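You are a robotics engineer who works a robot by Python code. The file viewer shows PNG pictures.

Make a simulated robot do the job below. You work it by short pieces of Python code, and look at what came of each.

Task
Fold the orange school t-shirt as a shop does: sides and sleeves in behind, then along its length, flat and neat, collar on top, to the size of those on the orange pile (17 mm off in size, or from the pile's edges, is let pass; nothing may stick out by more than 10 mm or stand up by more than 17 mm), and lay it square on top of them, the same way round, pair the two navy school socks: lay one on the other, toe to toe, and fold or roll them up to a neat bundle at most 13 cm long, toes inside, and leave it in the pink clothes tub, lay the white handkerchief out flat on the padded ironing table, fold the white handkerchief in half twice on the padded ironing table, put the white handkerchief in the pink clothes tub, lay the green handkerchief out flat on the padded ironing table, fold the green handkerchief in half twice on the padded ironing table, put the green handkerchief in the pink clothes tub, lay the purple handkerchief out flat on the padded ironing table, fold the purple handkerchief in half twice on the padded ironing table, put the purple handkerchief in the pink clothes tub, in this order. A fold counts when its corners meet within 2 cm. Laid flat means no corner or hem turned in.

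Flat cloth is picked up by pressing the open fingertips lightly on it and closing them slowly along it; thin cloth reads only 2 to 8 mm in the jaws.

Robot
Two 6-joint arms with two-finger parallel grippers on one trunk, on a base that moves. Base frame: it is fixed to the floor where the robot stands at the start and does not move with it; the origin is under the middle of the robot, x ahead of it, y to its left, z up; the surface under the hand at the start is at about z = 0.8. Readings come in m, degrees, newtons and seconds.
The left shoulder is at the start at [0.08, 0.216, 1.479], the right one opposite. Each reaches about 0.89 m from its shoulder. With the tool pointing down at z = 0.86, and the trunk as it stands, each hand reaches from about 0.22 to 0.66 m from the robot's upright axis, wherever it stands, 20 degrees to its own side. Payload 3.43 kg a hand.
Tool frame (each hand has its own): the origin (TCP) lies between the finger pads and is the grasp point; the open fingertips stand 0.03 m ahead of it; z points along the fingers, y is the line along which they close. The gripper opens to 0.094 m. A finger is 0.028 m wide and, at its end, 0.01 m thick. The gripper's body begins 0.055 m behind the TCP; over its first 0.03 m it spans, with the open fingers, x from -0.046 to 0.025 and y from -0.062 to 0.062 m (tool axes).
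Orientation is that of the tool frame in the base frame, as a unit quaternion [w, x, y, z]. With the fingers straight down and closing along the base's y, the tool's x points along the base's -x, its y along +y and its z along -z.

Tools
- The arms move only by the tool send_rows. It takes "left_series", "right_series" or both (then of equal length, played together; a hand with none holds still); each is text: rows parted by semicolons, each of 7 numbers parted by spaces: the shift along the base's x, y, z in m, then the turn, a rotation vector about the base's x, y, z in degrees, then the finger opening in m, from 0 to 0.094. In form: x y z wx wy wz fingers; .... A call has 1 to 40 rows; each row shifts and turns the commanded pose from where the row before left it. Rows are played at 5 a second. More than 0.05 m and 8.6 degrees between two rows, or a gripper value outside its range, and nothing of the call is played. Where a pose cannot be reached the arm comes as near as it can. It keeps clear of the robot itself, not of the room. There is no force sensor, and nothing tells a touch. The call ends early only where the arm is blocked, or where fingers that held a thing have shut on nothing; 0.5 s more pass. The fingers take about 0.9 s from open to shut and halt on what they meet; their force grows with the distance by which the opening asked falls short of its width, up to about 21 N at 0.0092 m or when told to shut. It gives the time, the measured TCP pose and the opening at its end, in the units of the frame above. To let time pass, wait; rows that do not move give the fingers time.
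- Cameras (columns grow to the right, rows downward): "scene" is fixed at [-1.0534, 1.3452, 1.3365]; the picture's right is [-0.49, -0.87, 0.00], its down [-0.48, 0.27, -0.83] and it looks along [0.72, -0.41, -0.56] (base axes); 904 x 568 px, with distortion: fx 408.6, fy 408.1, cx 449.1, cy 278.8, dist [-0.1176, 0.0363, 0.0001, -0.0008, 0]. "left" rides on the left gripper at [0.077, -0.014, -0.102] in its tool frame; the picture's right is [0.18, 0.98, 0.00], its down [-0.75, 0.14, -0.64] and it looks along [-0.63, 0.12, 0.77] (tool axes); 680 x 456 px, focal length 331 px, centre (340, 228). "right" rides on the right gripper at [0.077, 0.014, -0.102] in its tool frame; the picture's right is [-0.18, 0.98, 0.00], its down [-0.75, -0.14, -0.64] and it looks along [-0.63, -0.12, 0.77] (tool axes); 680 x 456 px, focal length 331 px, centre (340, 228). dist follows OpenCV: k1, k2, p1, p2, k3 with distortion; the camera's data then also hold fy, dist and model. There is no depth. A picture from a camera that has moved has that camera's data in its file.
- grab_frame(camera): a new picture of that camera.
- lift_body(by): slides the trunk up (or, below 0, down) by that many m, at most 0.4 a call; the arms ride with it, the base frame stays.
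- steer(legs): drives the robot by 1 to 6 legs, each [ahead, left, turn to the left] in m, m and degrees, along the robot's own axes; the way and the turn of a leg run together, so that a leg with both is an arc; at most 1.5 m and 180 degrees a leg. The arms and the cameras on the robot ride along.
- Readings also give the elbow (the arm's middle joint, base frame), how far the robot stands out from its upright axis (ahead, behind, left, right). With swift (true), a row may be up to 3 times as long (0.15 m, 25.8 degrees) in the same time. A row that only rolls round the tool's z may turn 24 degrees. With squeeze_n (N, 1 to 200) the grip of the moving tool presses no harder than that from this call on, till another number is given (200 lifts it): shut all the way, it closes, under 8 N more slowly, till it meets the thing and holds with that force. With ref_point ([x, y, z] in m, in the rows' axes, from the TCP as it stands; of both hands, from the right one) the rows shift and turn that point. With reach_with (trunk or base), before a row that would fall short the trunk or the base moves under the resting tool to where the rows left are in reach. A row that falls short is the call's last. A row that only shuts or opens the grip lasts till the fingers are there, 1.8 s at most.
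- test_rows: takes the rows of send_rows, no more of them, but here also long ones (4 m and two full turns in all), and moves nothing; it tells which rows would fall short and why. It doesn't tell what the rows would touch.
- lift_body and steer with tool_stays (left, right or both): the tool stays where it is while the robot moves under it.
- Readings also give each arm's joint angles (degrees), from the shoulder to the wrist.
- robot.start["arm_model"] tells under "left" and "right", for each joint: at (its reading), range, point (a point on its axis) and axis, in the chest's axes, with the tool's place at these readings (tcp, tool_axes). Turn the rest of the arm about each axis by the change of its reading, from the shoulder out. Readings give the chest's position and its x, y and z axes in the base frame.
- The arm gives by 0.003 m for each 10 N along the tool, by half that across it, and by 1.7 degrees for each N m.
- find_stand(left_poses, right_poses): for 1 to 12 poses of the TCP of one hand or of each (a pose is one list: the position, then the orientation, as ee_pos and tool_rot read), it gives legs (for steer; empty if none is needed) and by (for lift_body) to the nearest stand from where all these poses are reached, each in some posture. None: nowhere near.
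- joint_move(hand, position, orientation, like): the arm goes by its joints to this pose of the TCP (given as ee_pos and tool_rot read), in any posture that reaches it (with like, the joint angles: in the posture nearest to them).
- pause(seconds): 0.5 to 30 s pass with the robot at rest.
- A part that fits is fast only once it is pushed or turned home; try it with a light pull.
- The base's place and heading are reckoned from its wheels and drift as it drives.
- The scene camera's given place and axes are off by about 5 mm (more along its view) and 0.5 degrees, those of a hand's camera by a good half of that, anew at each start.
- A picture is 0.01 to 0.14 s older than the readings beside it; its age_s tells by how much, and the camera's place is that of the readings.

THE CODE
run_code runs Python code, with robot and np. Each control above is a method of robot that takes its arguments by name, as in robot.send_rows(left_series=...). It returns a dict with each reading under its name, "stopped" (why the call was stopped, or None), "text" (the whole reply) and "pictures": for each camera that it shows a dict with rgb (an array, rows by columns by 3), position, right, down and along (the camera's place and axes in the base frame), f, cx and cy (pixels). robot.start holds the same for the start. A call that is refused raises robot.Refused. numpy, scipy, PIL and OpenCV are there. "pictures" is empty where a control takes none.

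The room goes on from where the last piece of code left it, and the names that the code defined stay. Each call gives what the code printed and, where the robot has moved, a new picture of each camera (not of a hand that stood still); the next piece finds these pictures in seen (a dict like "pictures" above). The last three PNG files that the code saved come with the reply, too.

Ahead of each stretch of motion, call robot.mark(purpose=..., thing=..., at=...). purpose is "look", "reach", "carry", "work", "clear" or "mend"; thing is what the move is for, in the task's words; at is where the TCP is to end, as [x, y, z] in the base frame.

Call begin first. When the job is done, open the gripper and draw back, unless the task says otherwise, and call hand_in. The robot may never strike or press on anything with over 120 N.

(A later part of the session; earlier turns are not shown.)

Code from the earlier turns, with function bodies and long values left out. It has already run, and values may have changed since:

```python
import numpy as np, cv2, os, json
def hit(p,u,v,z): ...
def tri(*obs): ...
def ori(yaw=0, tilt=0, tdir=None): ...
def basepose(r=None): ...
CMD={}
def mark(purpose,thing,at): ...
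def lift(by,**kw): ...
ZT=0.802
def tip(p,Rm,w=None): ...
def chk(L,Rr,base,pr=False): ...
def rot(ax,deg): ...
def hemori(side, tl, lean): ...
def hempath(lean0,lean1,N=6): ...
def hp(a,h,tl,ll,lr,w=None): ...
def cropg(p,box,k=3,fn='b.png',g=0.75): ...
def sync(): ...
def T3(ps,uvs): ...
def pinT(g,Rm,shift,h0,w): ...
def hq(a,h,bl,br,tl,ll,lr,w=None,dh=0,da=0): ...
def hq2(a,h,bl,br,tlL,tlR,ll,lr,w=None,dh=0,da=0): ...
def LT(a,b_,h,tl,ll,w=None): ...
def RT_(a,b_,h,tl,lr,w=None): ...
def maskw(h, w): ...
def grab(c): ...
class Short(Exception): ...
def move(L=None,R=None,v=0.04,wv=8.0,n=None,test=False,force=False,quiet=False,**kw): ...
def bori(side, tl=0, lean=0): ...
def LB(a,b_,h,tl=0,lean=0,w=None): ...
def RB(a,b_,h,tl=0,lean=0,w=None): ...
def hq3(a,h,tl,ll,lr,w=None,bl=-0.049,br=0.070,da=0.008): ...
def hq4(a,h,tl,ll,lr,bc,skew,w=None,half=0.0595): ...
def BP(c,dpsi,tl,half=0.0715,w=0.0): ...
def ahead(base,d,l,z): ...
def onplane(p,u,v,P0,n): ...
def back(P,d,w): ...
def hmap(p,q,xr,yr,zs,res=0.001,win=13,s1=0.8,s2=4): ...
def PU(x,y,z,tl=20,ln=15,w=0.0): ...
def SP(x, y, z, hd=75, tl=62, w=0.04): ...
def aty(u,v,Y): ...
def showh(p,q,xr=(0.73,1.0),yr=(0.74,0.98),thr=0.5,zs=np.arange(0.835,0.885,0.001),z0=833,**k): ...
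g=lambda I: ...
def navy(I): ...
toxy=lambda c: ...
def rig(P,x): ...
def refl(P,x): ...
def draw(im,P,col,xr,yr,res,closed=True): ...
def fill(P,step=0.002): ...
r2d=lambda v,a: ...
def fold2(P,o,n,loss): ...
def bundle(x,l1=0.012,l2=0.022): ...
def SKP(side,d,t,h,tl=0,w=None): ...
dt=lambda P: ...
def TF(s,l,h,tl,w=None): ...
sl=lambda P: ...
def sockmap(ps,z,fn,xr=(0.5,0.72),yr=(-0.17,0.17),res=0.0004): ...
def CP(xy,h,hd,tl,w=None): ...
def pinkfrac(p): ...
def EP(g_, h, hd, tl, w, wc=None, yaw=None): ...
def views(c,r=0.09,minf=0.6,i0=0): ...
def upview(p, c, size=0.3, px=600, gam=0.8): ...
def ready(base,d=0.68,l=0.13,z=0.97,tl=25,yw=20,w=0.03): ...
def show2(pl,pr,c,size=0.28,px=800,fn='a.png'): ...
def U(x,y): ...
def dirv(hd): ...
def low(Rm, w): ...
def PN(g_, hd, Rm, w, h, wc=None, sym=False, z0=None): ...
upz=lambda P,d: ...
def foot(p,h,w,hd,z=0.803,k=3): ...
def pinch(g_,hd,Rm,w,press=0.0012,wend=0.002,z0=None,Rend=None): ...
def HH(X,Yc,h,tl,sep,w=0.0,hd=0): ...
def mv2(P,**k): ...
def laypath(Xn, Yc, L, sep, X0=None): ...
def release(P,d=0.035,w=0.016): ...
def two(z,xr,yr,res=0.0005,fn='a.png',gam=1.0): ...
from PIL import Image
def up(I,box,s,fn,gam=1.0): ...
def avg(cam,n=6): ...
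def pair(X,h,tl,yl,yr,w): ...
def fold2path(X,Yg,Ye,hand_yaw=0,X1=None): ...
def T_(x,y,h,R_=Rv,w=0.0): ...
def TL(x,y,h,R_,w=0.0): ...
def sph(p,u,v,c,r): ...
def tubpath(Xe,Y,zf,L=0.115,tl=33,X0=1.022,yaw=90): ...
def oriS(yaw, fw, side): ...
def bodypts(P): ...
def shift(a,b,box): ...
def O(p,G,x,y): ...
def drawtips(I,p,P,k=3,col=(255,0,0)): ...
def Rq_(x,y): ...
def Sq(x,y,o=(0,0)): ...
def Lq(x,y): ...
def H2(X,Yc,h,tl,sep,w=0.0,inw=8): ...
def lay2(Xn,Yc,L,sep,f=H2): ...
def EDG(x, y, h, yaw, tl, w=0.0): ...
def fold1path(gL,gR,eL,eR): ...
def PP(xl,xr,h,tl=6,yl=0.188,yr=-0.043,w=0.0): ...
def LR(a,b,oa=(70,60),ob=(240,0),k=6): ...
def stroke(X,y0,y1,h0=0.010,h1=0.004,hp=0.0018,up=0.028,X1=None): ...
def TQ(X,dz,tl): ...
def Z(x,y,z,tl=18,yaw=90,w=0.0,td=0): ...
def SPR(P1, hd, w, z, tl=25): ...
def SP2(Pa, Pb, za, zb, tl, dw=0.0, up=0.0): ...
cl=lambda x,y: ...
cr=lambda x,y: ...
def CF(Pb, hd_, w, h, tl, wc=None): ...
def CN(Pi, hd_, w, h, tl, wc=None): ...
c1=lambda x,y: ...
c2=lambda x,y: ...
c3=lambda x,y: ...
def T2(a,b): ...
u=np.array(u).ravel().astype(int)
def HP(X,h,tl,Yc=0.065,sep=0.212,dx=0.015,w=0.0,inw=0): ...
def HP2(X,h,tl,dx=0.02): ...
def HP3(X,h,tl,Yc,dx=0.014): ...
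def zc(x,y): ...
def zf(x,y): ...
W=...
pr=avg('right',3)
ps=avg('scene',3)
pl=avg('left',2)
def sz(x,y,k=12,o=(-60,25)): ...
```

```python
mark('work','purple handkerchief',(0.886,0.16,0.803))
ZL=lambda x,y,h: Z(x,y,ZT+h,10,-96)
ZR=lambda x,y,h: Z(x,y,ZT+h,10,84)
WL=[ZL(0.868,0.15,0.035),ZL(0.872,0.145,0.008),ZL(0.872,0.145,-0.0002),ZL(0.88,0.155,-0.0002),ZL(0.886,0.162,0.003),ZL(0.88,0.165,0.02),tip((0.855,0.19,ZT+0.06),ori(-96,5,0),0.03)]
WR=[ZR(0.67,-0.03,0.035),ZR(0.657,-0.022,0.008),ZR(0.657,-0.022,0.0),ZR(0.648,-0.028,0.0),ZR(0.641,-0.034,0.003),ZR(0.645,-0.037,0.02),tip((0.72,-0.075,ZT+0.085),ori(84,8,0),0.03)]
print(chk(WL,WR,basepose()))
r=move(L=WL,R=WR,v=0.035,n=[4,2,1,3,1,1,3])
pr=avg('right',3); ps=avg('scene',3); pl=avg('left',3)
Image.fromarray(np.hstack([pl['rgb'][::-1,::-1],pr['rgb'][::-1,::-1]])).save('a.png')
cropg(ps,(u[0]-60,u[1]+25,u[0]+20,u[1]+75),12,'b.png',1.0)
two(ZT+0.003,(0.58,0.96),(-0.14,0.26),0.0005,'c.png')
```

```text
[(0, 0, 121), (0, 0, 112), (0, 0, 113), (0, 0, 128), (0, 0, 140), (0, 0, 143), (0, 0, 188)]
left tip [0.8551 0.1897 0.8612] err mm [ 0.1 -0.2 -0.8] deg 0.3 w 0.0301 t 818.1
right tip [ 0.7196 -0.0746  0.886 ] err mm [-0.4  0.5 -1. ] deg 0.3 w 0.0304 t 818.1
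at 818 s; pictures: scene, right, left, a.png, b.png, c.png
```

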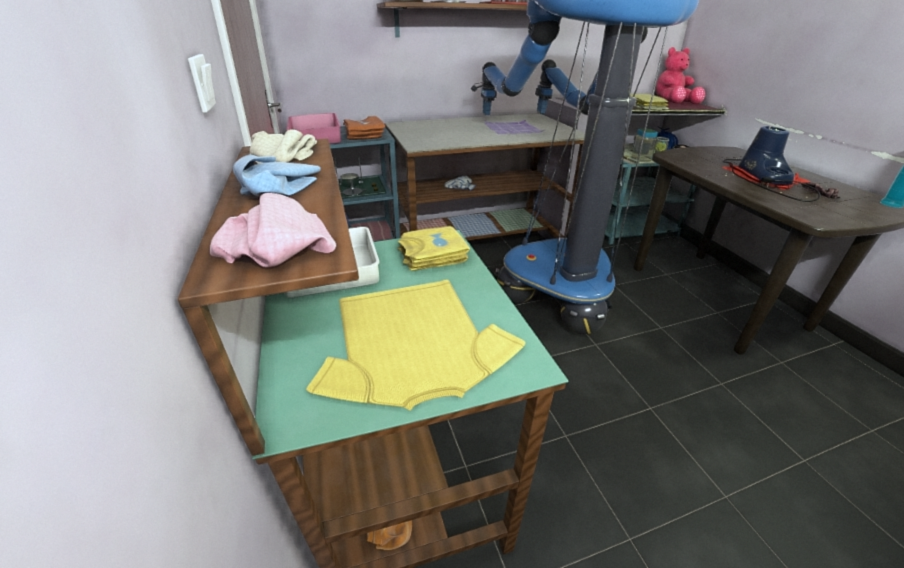

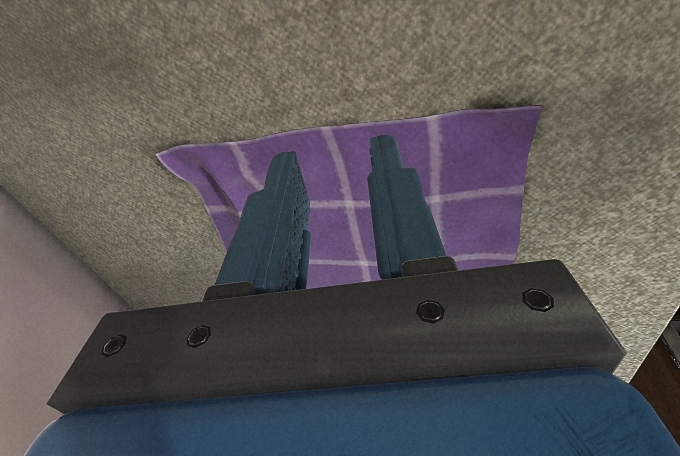

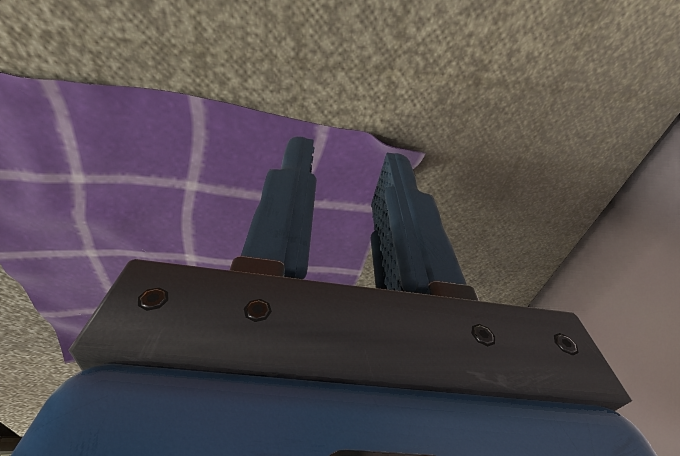

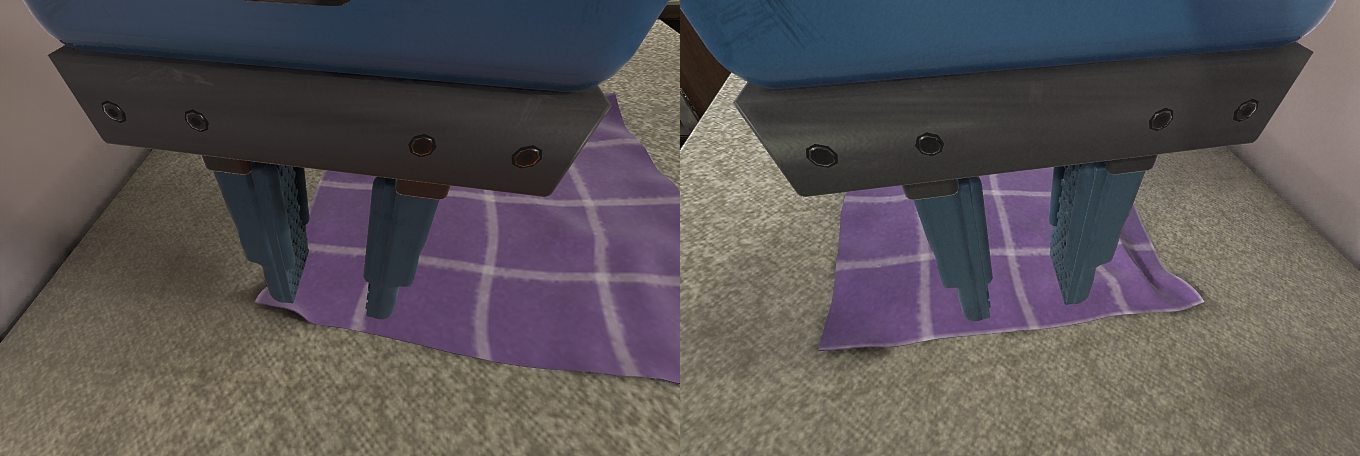

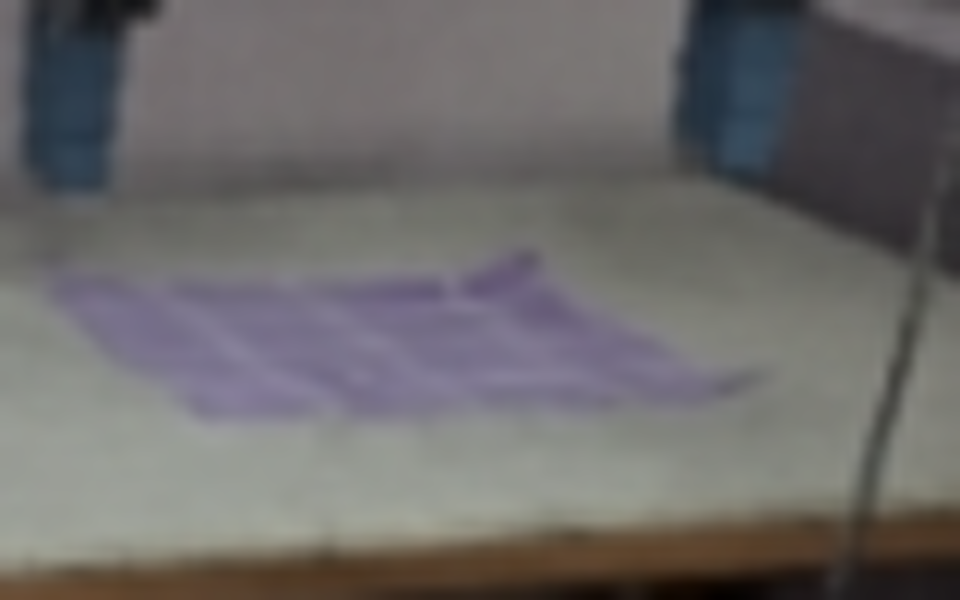

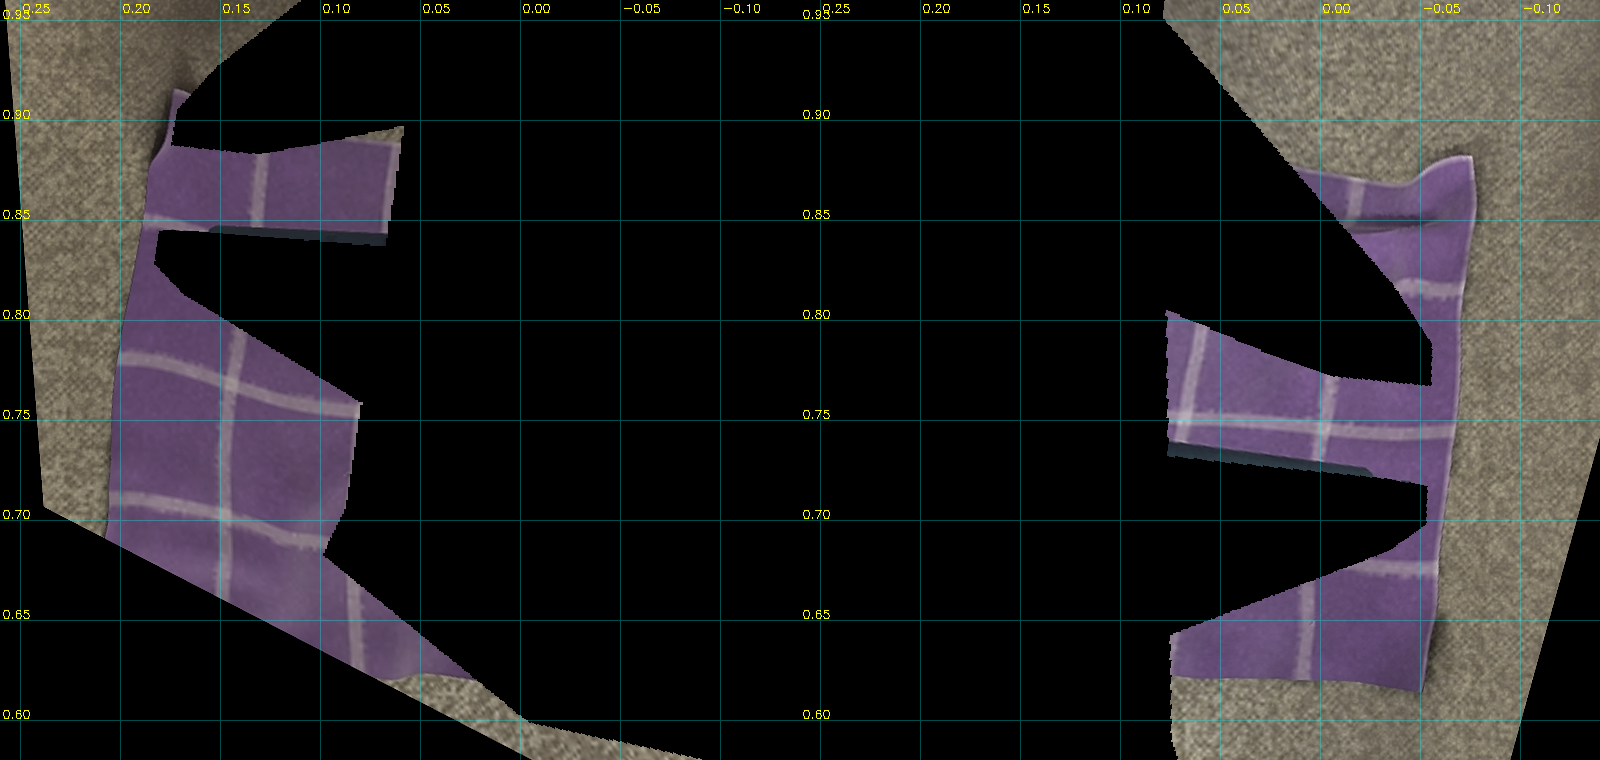

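```python
cropg(pr,(140,120,260,220),8,'a.png',0.8)
cropg(pl,(340,110,460,200),8,'b.png',0.8)
print('B',tri((pl,64,362),(pr,541,105)))
print('A',hit(pr,156,155,ZT+0.012),hit(pr,156,155,ZT+0.003))
print('D',hit(pl,425,153,ZT+0.010),hit(pl,425,153,ZT+0.003))
b=basepose()
f_=dirv(-6)[:2]; l_=dirv(84)[:2]
D_=np.array([0.908,0.178]); A_=np.array([0.875,-0.079]); B_=np.array([0.62,-0.056]); C_=np.array([0.648,0.208])
gL=D_-0.03*f_-0.016*l_; gR=A_-0.03*f_+0.016*l_; eL=C_+0.028*f_-0.016*l_; eR=B_+0.028*f_+0.016*l_
print(gL,gR,eL,eR)
def f1(gL,gR,eL,eR,hd=-6):
    fs=[(0.02,0.03,4),(0.16,0.07,12),(0.41,0.09,22),(0.68,0.08,33),(0.875,0.052,41),(0.96,0.032,45),(1.0,0.016,46)]
    return [(tip((*(gL+(eL-gL)*f),ZT+h),ori(hd-90,tl,hd),0.0),tip((*(gR+(eR-gR)*f),ZT+h),ori(hd+90,tl,hd),0.0)) for f,h,tl in fs]
pL=pinch(gL,174,ori(-96,0),0.038,press=0.002); pR=pinch(gR,174,ori(84,0),0.038,press=0.002)
F=f1(gL,gR,eL,eR)
for cz in (1.30,1.27,1.25,1.23,1.21):
    bb=(b[0],b[1],b[2],cz)
    print(cz,[c[:2] for c in chk(pL[:3]+[p[0] for p in F],pR[:3]+[p[1] for p in F],bb)])
```

```text
B (array([ 0.616 , -0.0543,  0.813 ]), [array([ 0.9, -0.2]), array([1.2, 0.4])])
A [ 0.8734 -0.078   0.814 ] [ 0.8822 -0.0748  0.805 ]
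D [0.913  0.1769 0.812 ] [0.916  0.1733 0.805 ]
[0.8765 0.1652] [ 0.8468 -0.06  ] [0.6742 0.1892] [ 0.6495 -0.043 ]
1.3 [(9, 0), (13, 0), (1, 0), (0, 0), (0, 0), (0, 0), (0, 0), (0, 0), (0, 0), (0, 0)]
1.27 [(2, 0), (5, 0), (0, 0), (0, 0), (0, 0), (0, 0), (0, 0), (0, 0), (0, 0), (0, 0)]
1.25 [(0, 0), (1, 0), (0, 0), (0, 0), (0, 0), (0, 0), (0, 0), (0, 0), (0, 0), (0, 0)]
1.23 [(0, 0), (0, 0), (0, 0), (0, 0), (0, 0), (0, 0), (0, 0), (0, 0), (0, 0), (0, 0)]
1.21 [(0, 0), (0, 0), (0, 0), (0, 0), (0, 0), (0, 0), (0, 0), (0, 0), (0, 0), (0, 0)]
at 818 s; pictures: a.png, b.png
```

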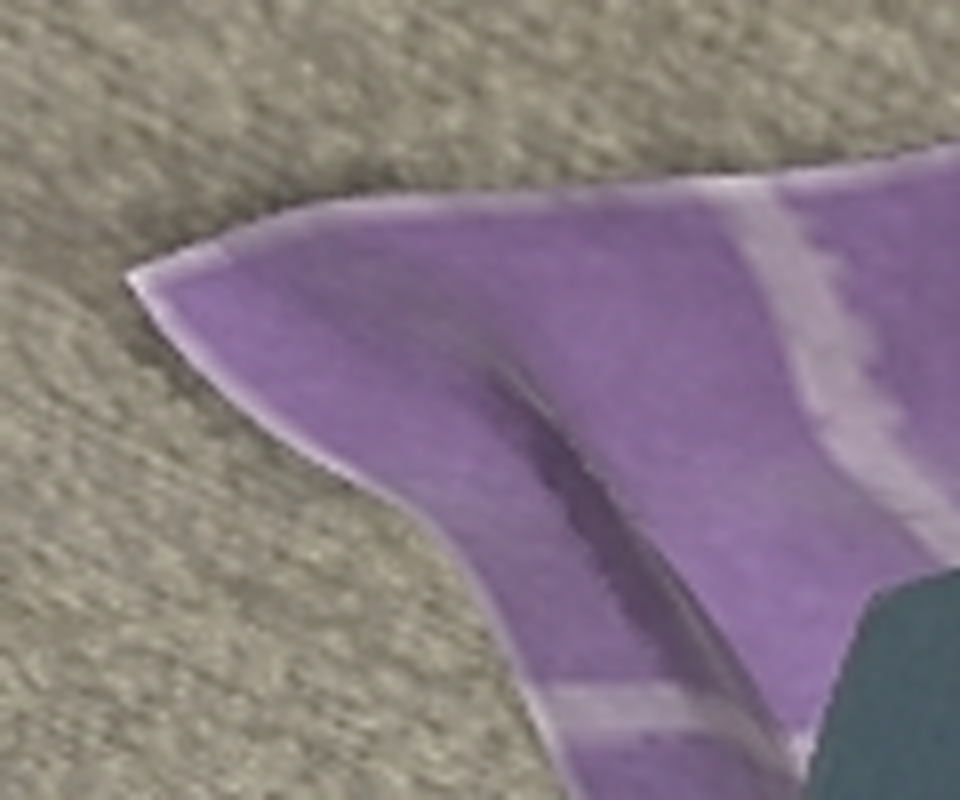

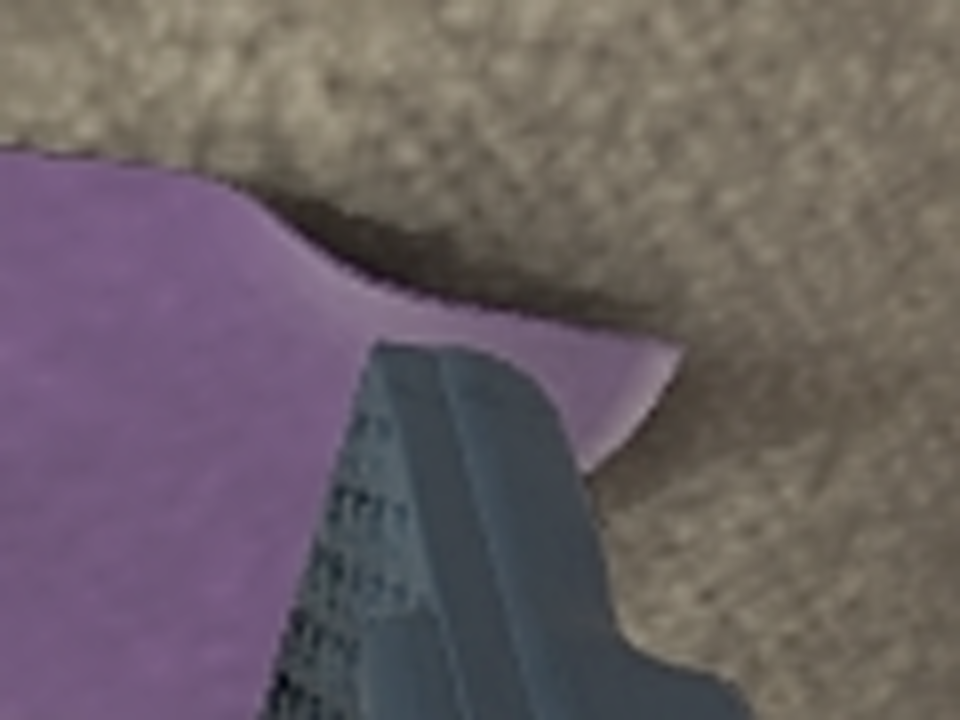

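```python
mark('reach','purple handkerchief',(0.879,0.163,0.803))
lift(-0.06,tool_stays='both')
gL=np.array([0.879,0.163]); gR=np.array([0.843,-0.059])
pL=pinch(gL,174,ori(-96,0),0.040,press=0.002); pR=pinch(gR,174,ori(84,0),0.044,press=0.002)
preL=PN(gL,174,ori(-96,0),0.040,0.035); preR=PN(gR,174,ori(84,0),0.044,0.035)
print(chk([preL]+pL[:3],[preR]+pR[:3],basepose()))
r=move(L=[preL,pL[0]],R=[preR,pR[0]],v=0.035,n=[3,2])
pr=avg('right',2); pl=avg('left',2)
Image.fromarray(np.hstack([pl['rgb'][::-1,::-1],pr['rgb'][::-1,::-1]])).save('a.png')
```

```text
left [0.8528 0.19   0.8911] z-axis [ 0.085 -0.004 -0.996] yaw -95.8 w 0.0301 q [-4.8, 42.2, 0.0, 61.7, -0.2, -98.9, -90.8]
right [ 0.7161 -0.0743  0.9151] z-axis [ 0.142 -0.006 -0.99 ] yaw 84.2 w 0.0304 q [-15.0, 21.6, 0.0, 101.5, -2.6, -115.3, -70.7]
base [ 0.169   0.0259 -0.2     1.2991] t 818.9 stopped None
[(6, 0, 131), (11, 0, 131), (15, 0, 131), (3, 0, 131)]
7 rows [5, 2] left hand would fall short: row 5, 6, 7 (row 5: the arm is stretched; short by 0.007 m and 1.0 degrees; the last pose is in reach with the trunk moved by -0.05 m; with reach_with the robot looks for a place from which the rows are in reach)
Traceback (most recent call last):
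  File "code397", line 7, in <module>
    r=move(L=[preL,pL[0]],R=[preR,pR[0]],v=0.035,n=[3,2])
  File "code69", line 15, in move
    if not ok and not force: raise Short()
                             ^^^^^^^^^^^^^
Short
at 819 s; pictures: scene
```

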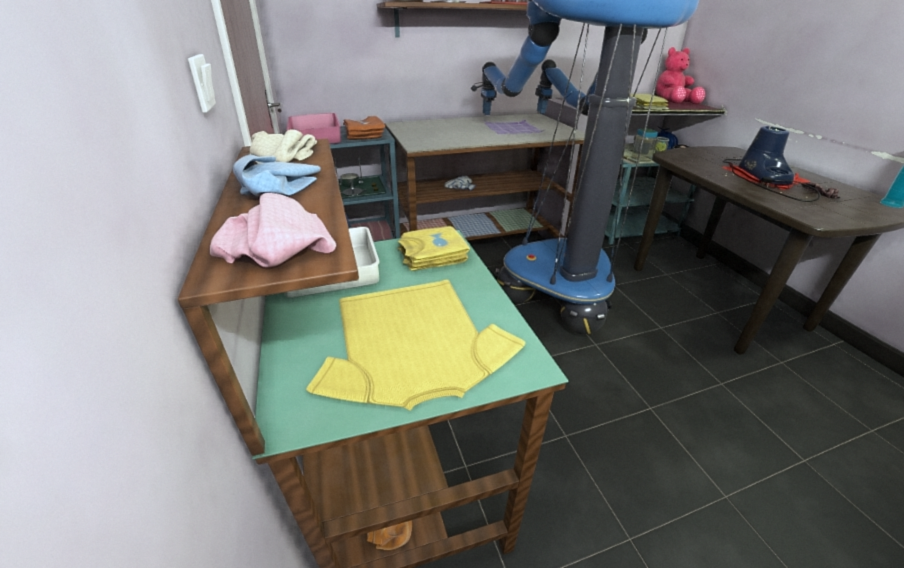

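```python
preL=PN(gL,174,ori(-96,0),0.040,0.074); preR=PN(gR,174,ori(84,0),0.044,0.074)
print(chk([preL],[preR],basepose()))
r=move(L=[preL],R=[preR],v=0.035,n=[4])
lift(-0.056)
pr=avg('right',2); pl=avg('left',2)
Image.fromarray(np.hstack([pl['rgb'][::-1,::-1],pr['rgb'][::-1,::-1]])).save('a.png')
```

```text
[(0, 0, 131)]
left tip [0.8993 0.161  0.8761] err mm [0.3 0.  0.1] deg 0.2 w 0.0400 t 820.4
right tip [ 0.8651 -0.0616  0.8758] err mm [ 0.3 -0.5 -0.2] deg 0.4 w 0.0443 t 820.4
left [0.8988 0.1613 0.85  ] z-axis [ 0.003  0.    -1.   ] yaw -96.2 w 0.04 q [-6.9, 62.2, 0.0, 25.1, 0.0, -87.1, -89.2]
right [ 0.865  -0.0614  0.8504] z-axis [ 0.003  0.006 -1.   ] yaw 83.8 w 0.0443 q [-11.8, 52.3, 0.0, 45.2, 0.4, -97.3, -72.2]
base [ 0.1691  0.026  -0.2     1.2431] t 821.6 stopped None
at 822 s; pictures: scene, right, left, a.png
```

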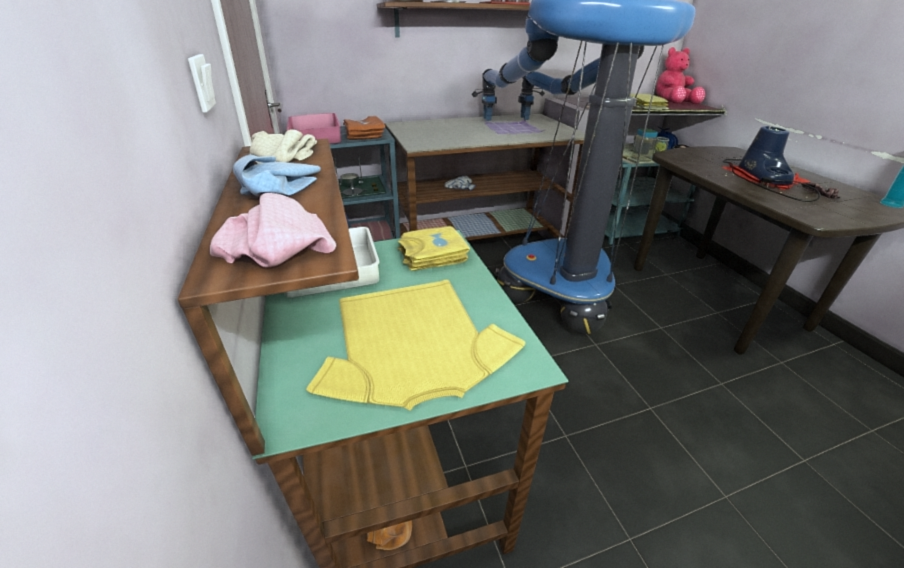

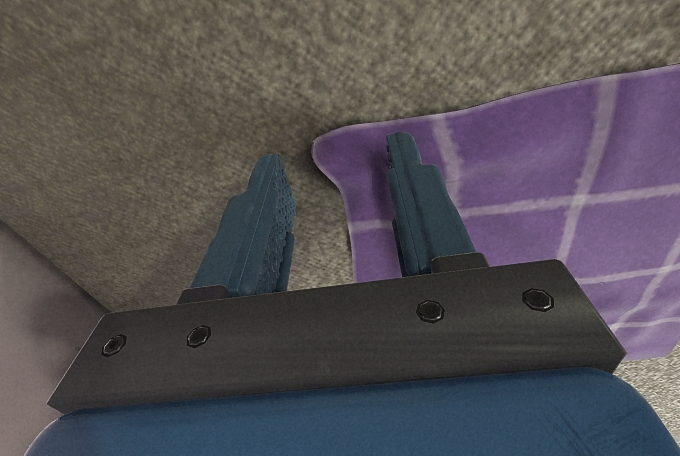

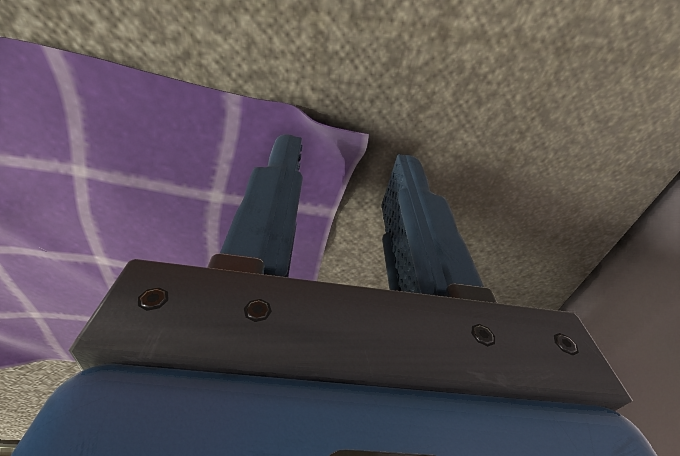

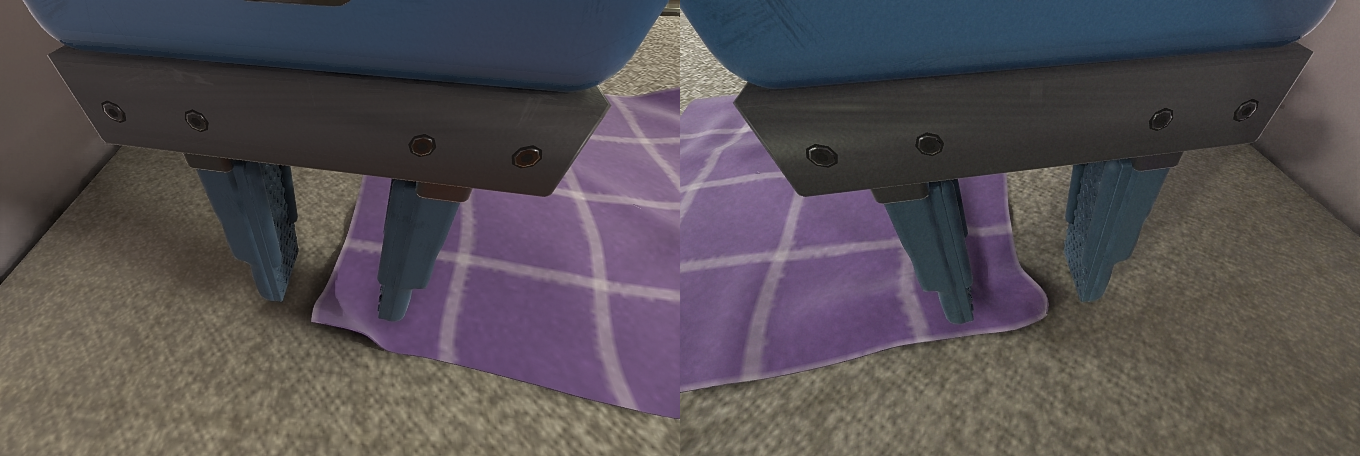

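```python
print('D',hit(pl,368,134,ZT+0.008),'hem',hit(pl,335,215,ZT+0.003),hit(pl,290,104,ZT+0.003),hit(pl,345,170,ZT+0.006))
print('A',hit(pr,313,143,ZT+0.011),'hem',hit(pr,345,205,ZT+0.004),hit(pr,390,119,ZT+0.004),hit(pr,335,182,ZT+0.008))
print(chk(pL[:3],pR[:3],basepose()))
print(move(L=pL[1:],R=pR[1:],n=[3,9,1],test=True))
```

```text
D [0.9106 0.1772 0.81  ] hem [0.8991 0.1263 0.805 ] [0.8754 0.1861 0.805 ] [0.902  0.1569 0.808 ]
A [ 0.8734 -0.0771  0.813 ] hem [ 0.8706 -0.035   0.806 ] [ 0.838  -0.0749  0.806 ] [ 0.8706 -0.0529  0.81  ]
[(0, 0, 131), (2, 0, 131), (0, 0, 131)]
13 rows [3, 9, 1] every row is in reach
True
at 822 s; pictures: scene
```

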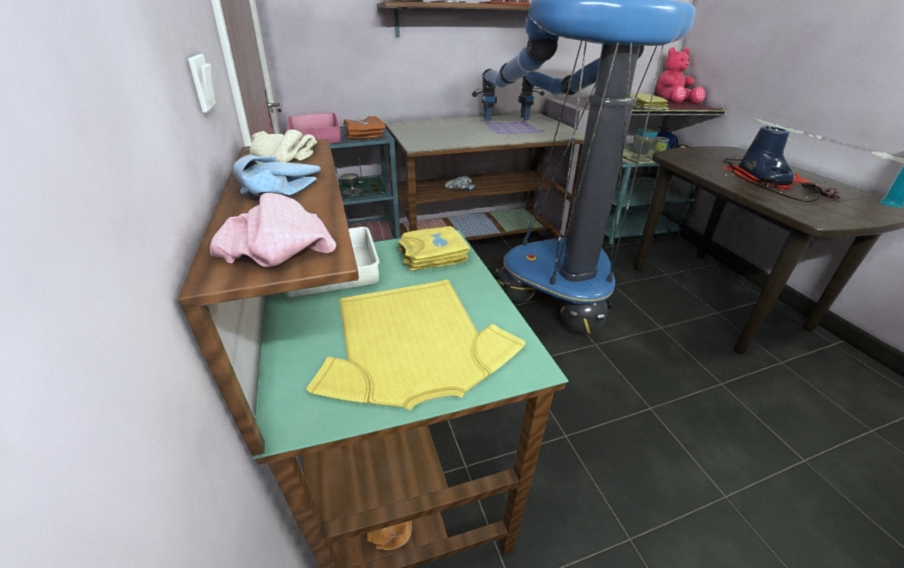

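```python
gL=np.array([0.876,0.168])
pL=pinch(gL,174,ori(-96,0),0.040,press=0.002)
r=move(L=pL[1:],R=pR[1:],n=[3,9,1])
pr=avg('right',2); pl=avg('left',2)
Image.fromarray(np.hstack([pl['rgb'][::-1,::-1],pr['rgb'][::-1,::-1]])).save('a.png')
```

```text
left tip [0.8772 0.1682 0.8018] err mm [0.1 0.3 1.8] deg 0.3 w 0.0021 t 824.3
right tip [ 0.8457 -0.0597  0.8014] err mm [ 1.7 -0.7  1.4] deg 0.2 w 0.0083 t 824.3
at 824 s; pictures: scene, right, left, a.png
```

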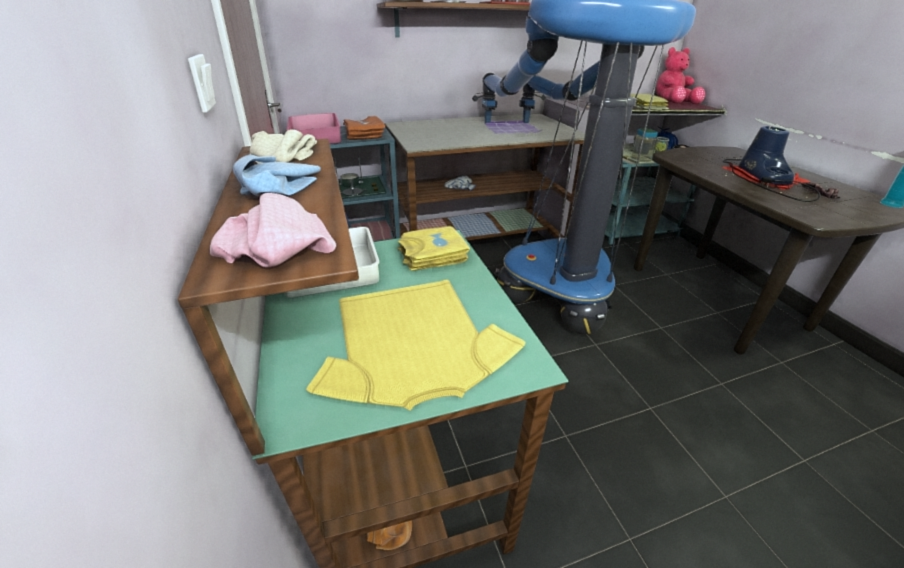

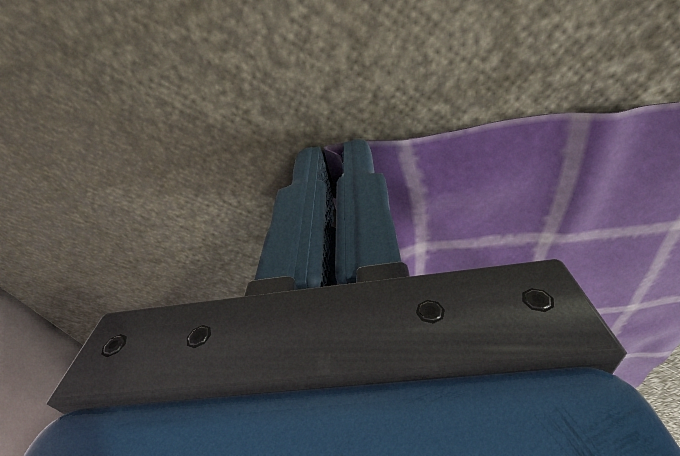

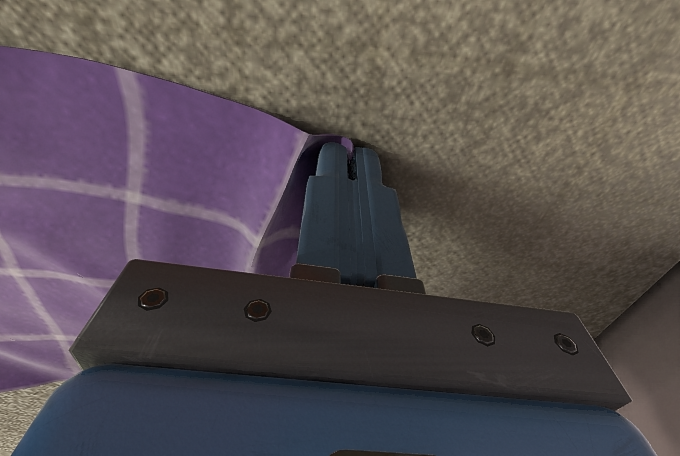

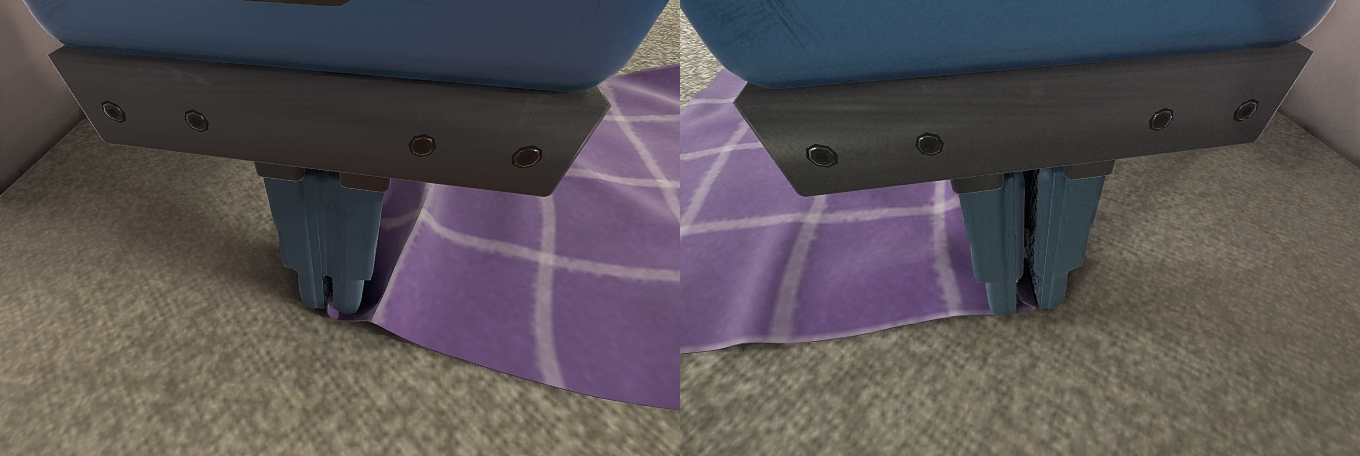

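```python
mark('work','purple handkerchief',(0.66,0.07,0.818))
eL=C_+0.026*f_-0.018*l_; eR=B_+0.030*f_+0.016*l_
F=f1(gL,gR,eL,eR)
r=mv2(F[:1],v=0.012,n=[3])
pr=avg('right',2); pl=avg('left',2)
Image.fromarray(np.hstack([pl['rgb'][::-1,::-1],pr['rgb'][::-1,::-1]])).save('a.png')
cropg(pr,(270,90,430,210),6,'b.png',0.7); cropg(pl,(260,90,420,210),6,'c.png',0.7)
```

```text
left tip [0.8717 0.1684 0.8321] err mm [-0.2  0.1  0.1] deg 0.3 w 0.0021 t 825.5
right tip [ 0.8394 -0.0591  0.8315] err mm [ 0.2 -0.4 -0.5] deg 0.3 w 0.0082 t 825.5
at 826 s; pictures: scene, right, left, a.png, b.png, c.png
```

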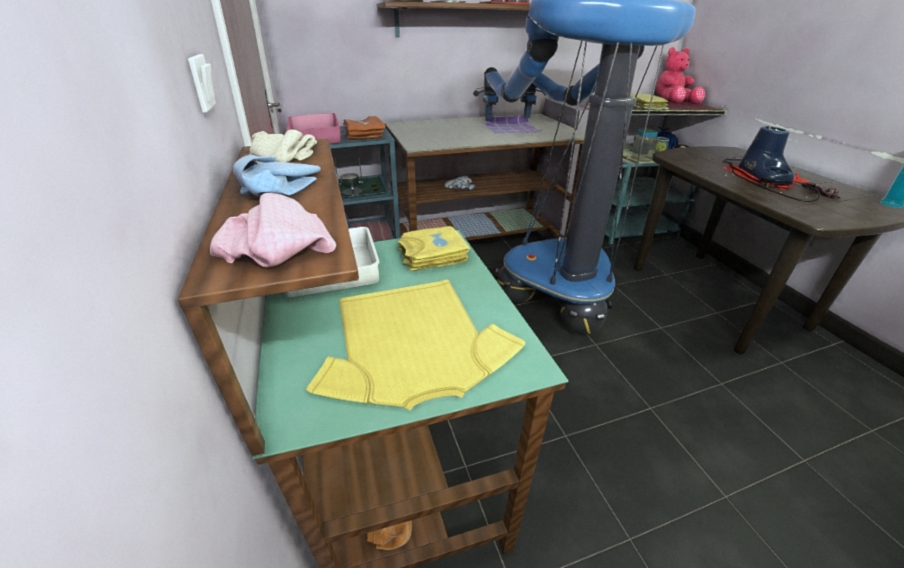

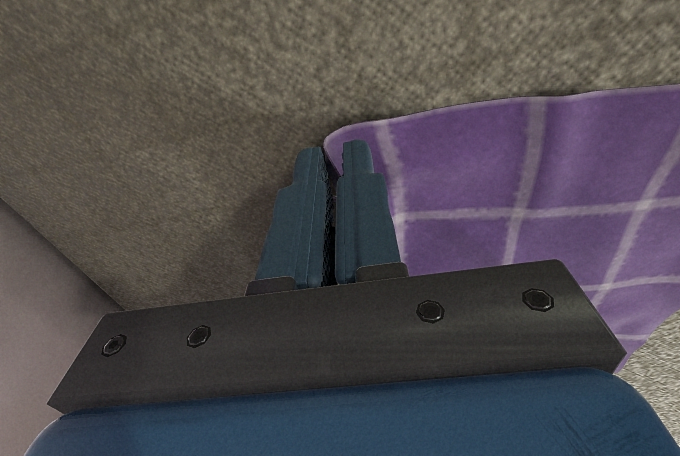

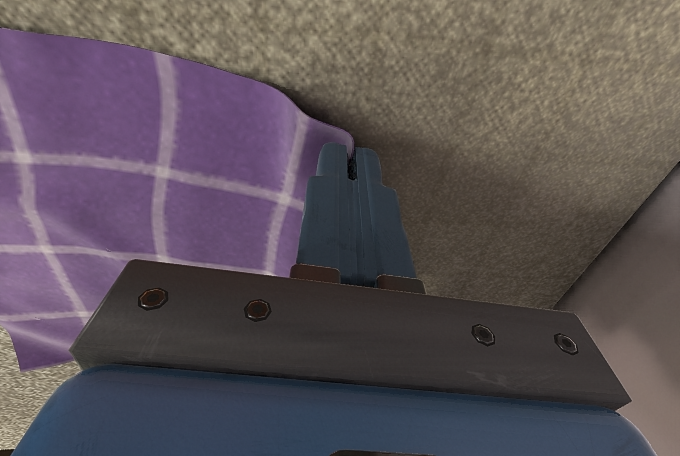

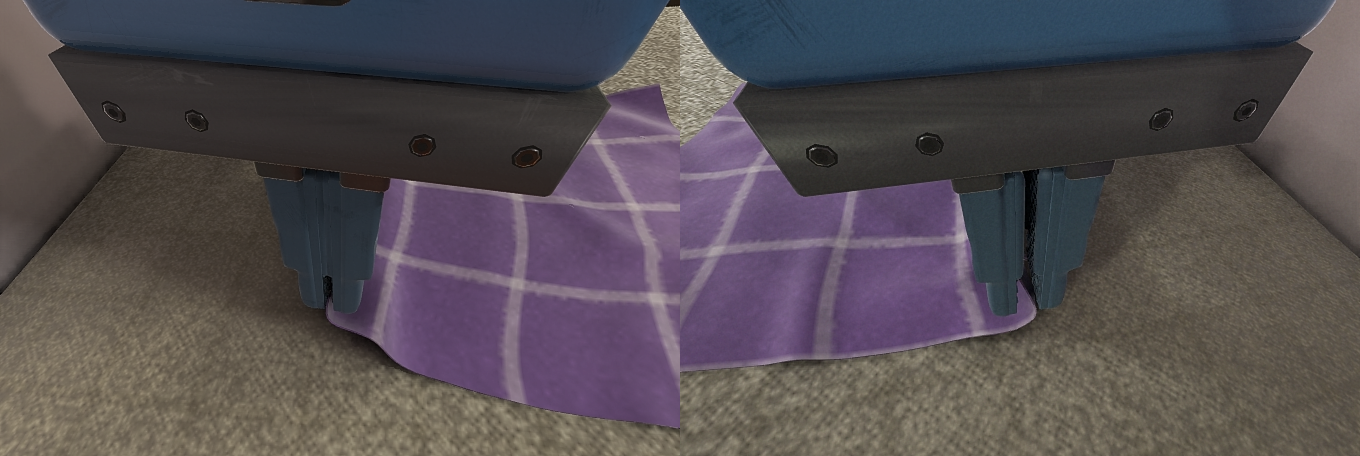

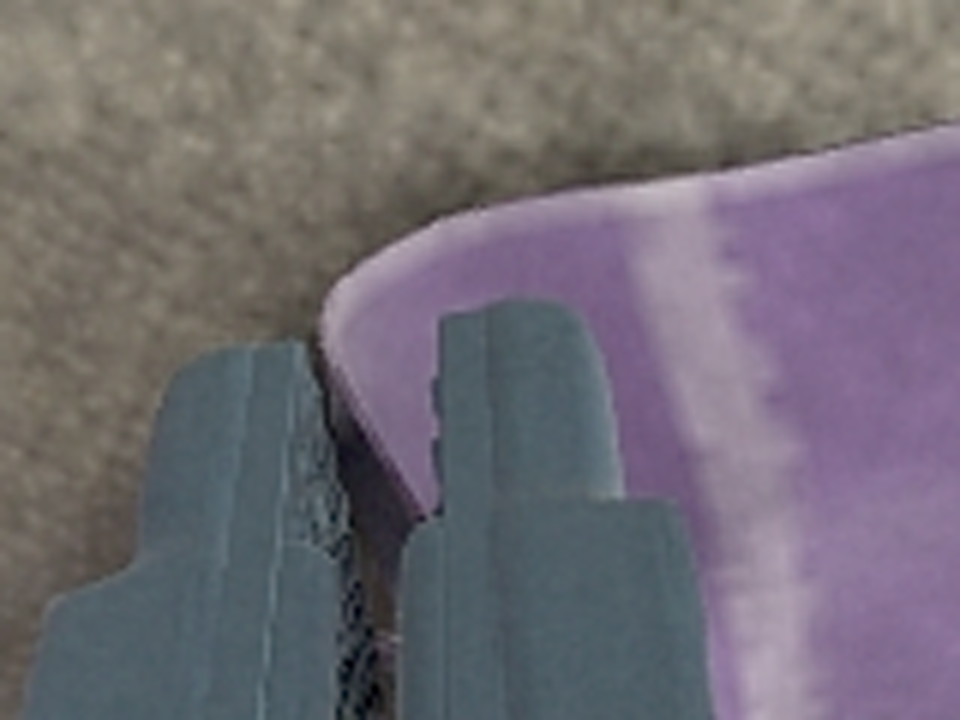

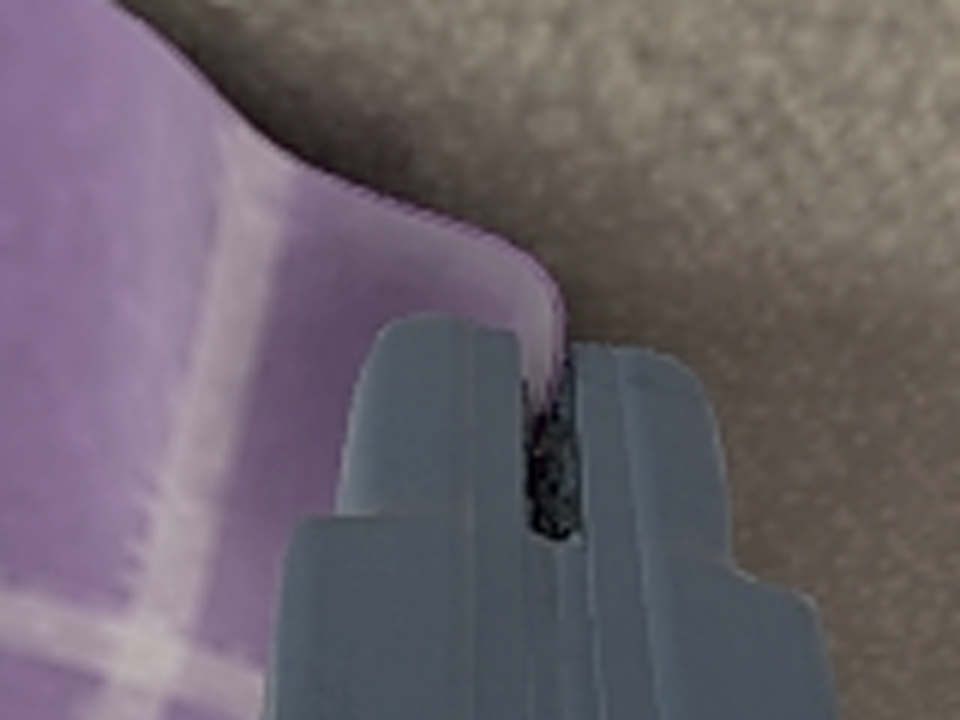

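```python
print('L grid',hit(pl,302,112,0.812),hit(pl,302,112,0.82),'R grid',hit(pr,381,121,0.812),hit(pr,381,121,0.82),'A',hit(pr,325,140,0.825))
r=mv2(F[1:6],v=0.025)
pr=avg('right',2); pl=avg('left',2); ps=avg('scene',3)
Image.fromarray(np.hstack([pl['rgb'][::-1,::-1],pr['rgb'][::-1,::-1]])).save('a.png')
cropg(ps,(u[0]-60,u[1]+25,u[0]+20,u[1]+75),12,'b.png',1.0)
two(ZT+0.003,(0.58,0.86),(-0.14,0.26),0.0005,'c.png')
```

```text
L grid [0.8542 0.1887 0.812 ] [0.8544 0.1918 0.82  ] R grid [ 0.8178 -0.0718  0.812 ] [ 0.8173 -0.0751  0.82  ] A [ 0.8426 -0.0752  0.825 ]
left tip [0.6795 0.1866 0.835 ] err mm [-0.6  0.1  1. ] deg 0.2 w 0.0021 t 828.8
right tip [ 0.6591 -0.0446  0.8341] err mm [-0.1 -0.7  0.1] deg 0.3 w 0.0083 t 828.8
at 829 s; pictures: scene, right, left, a.png, b.png, c.png
```

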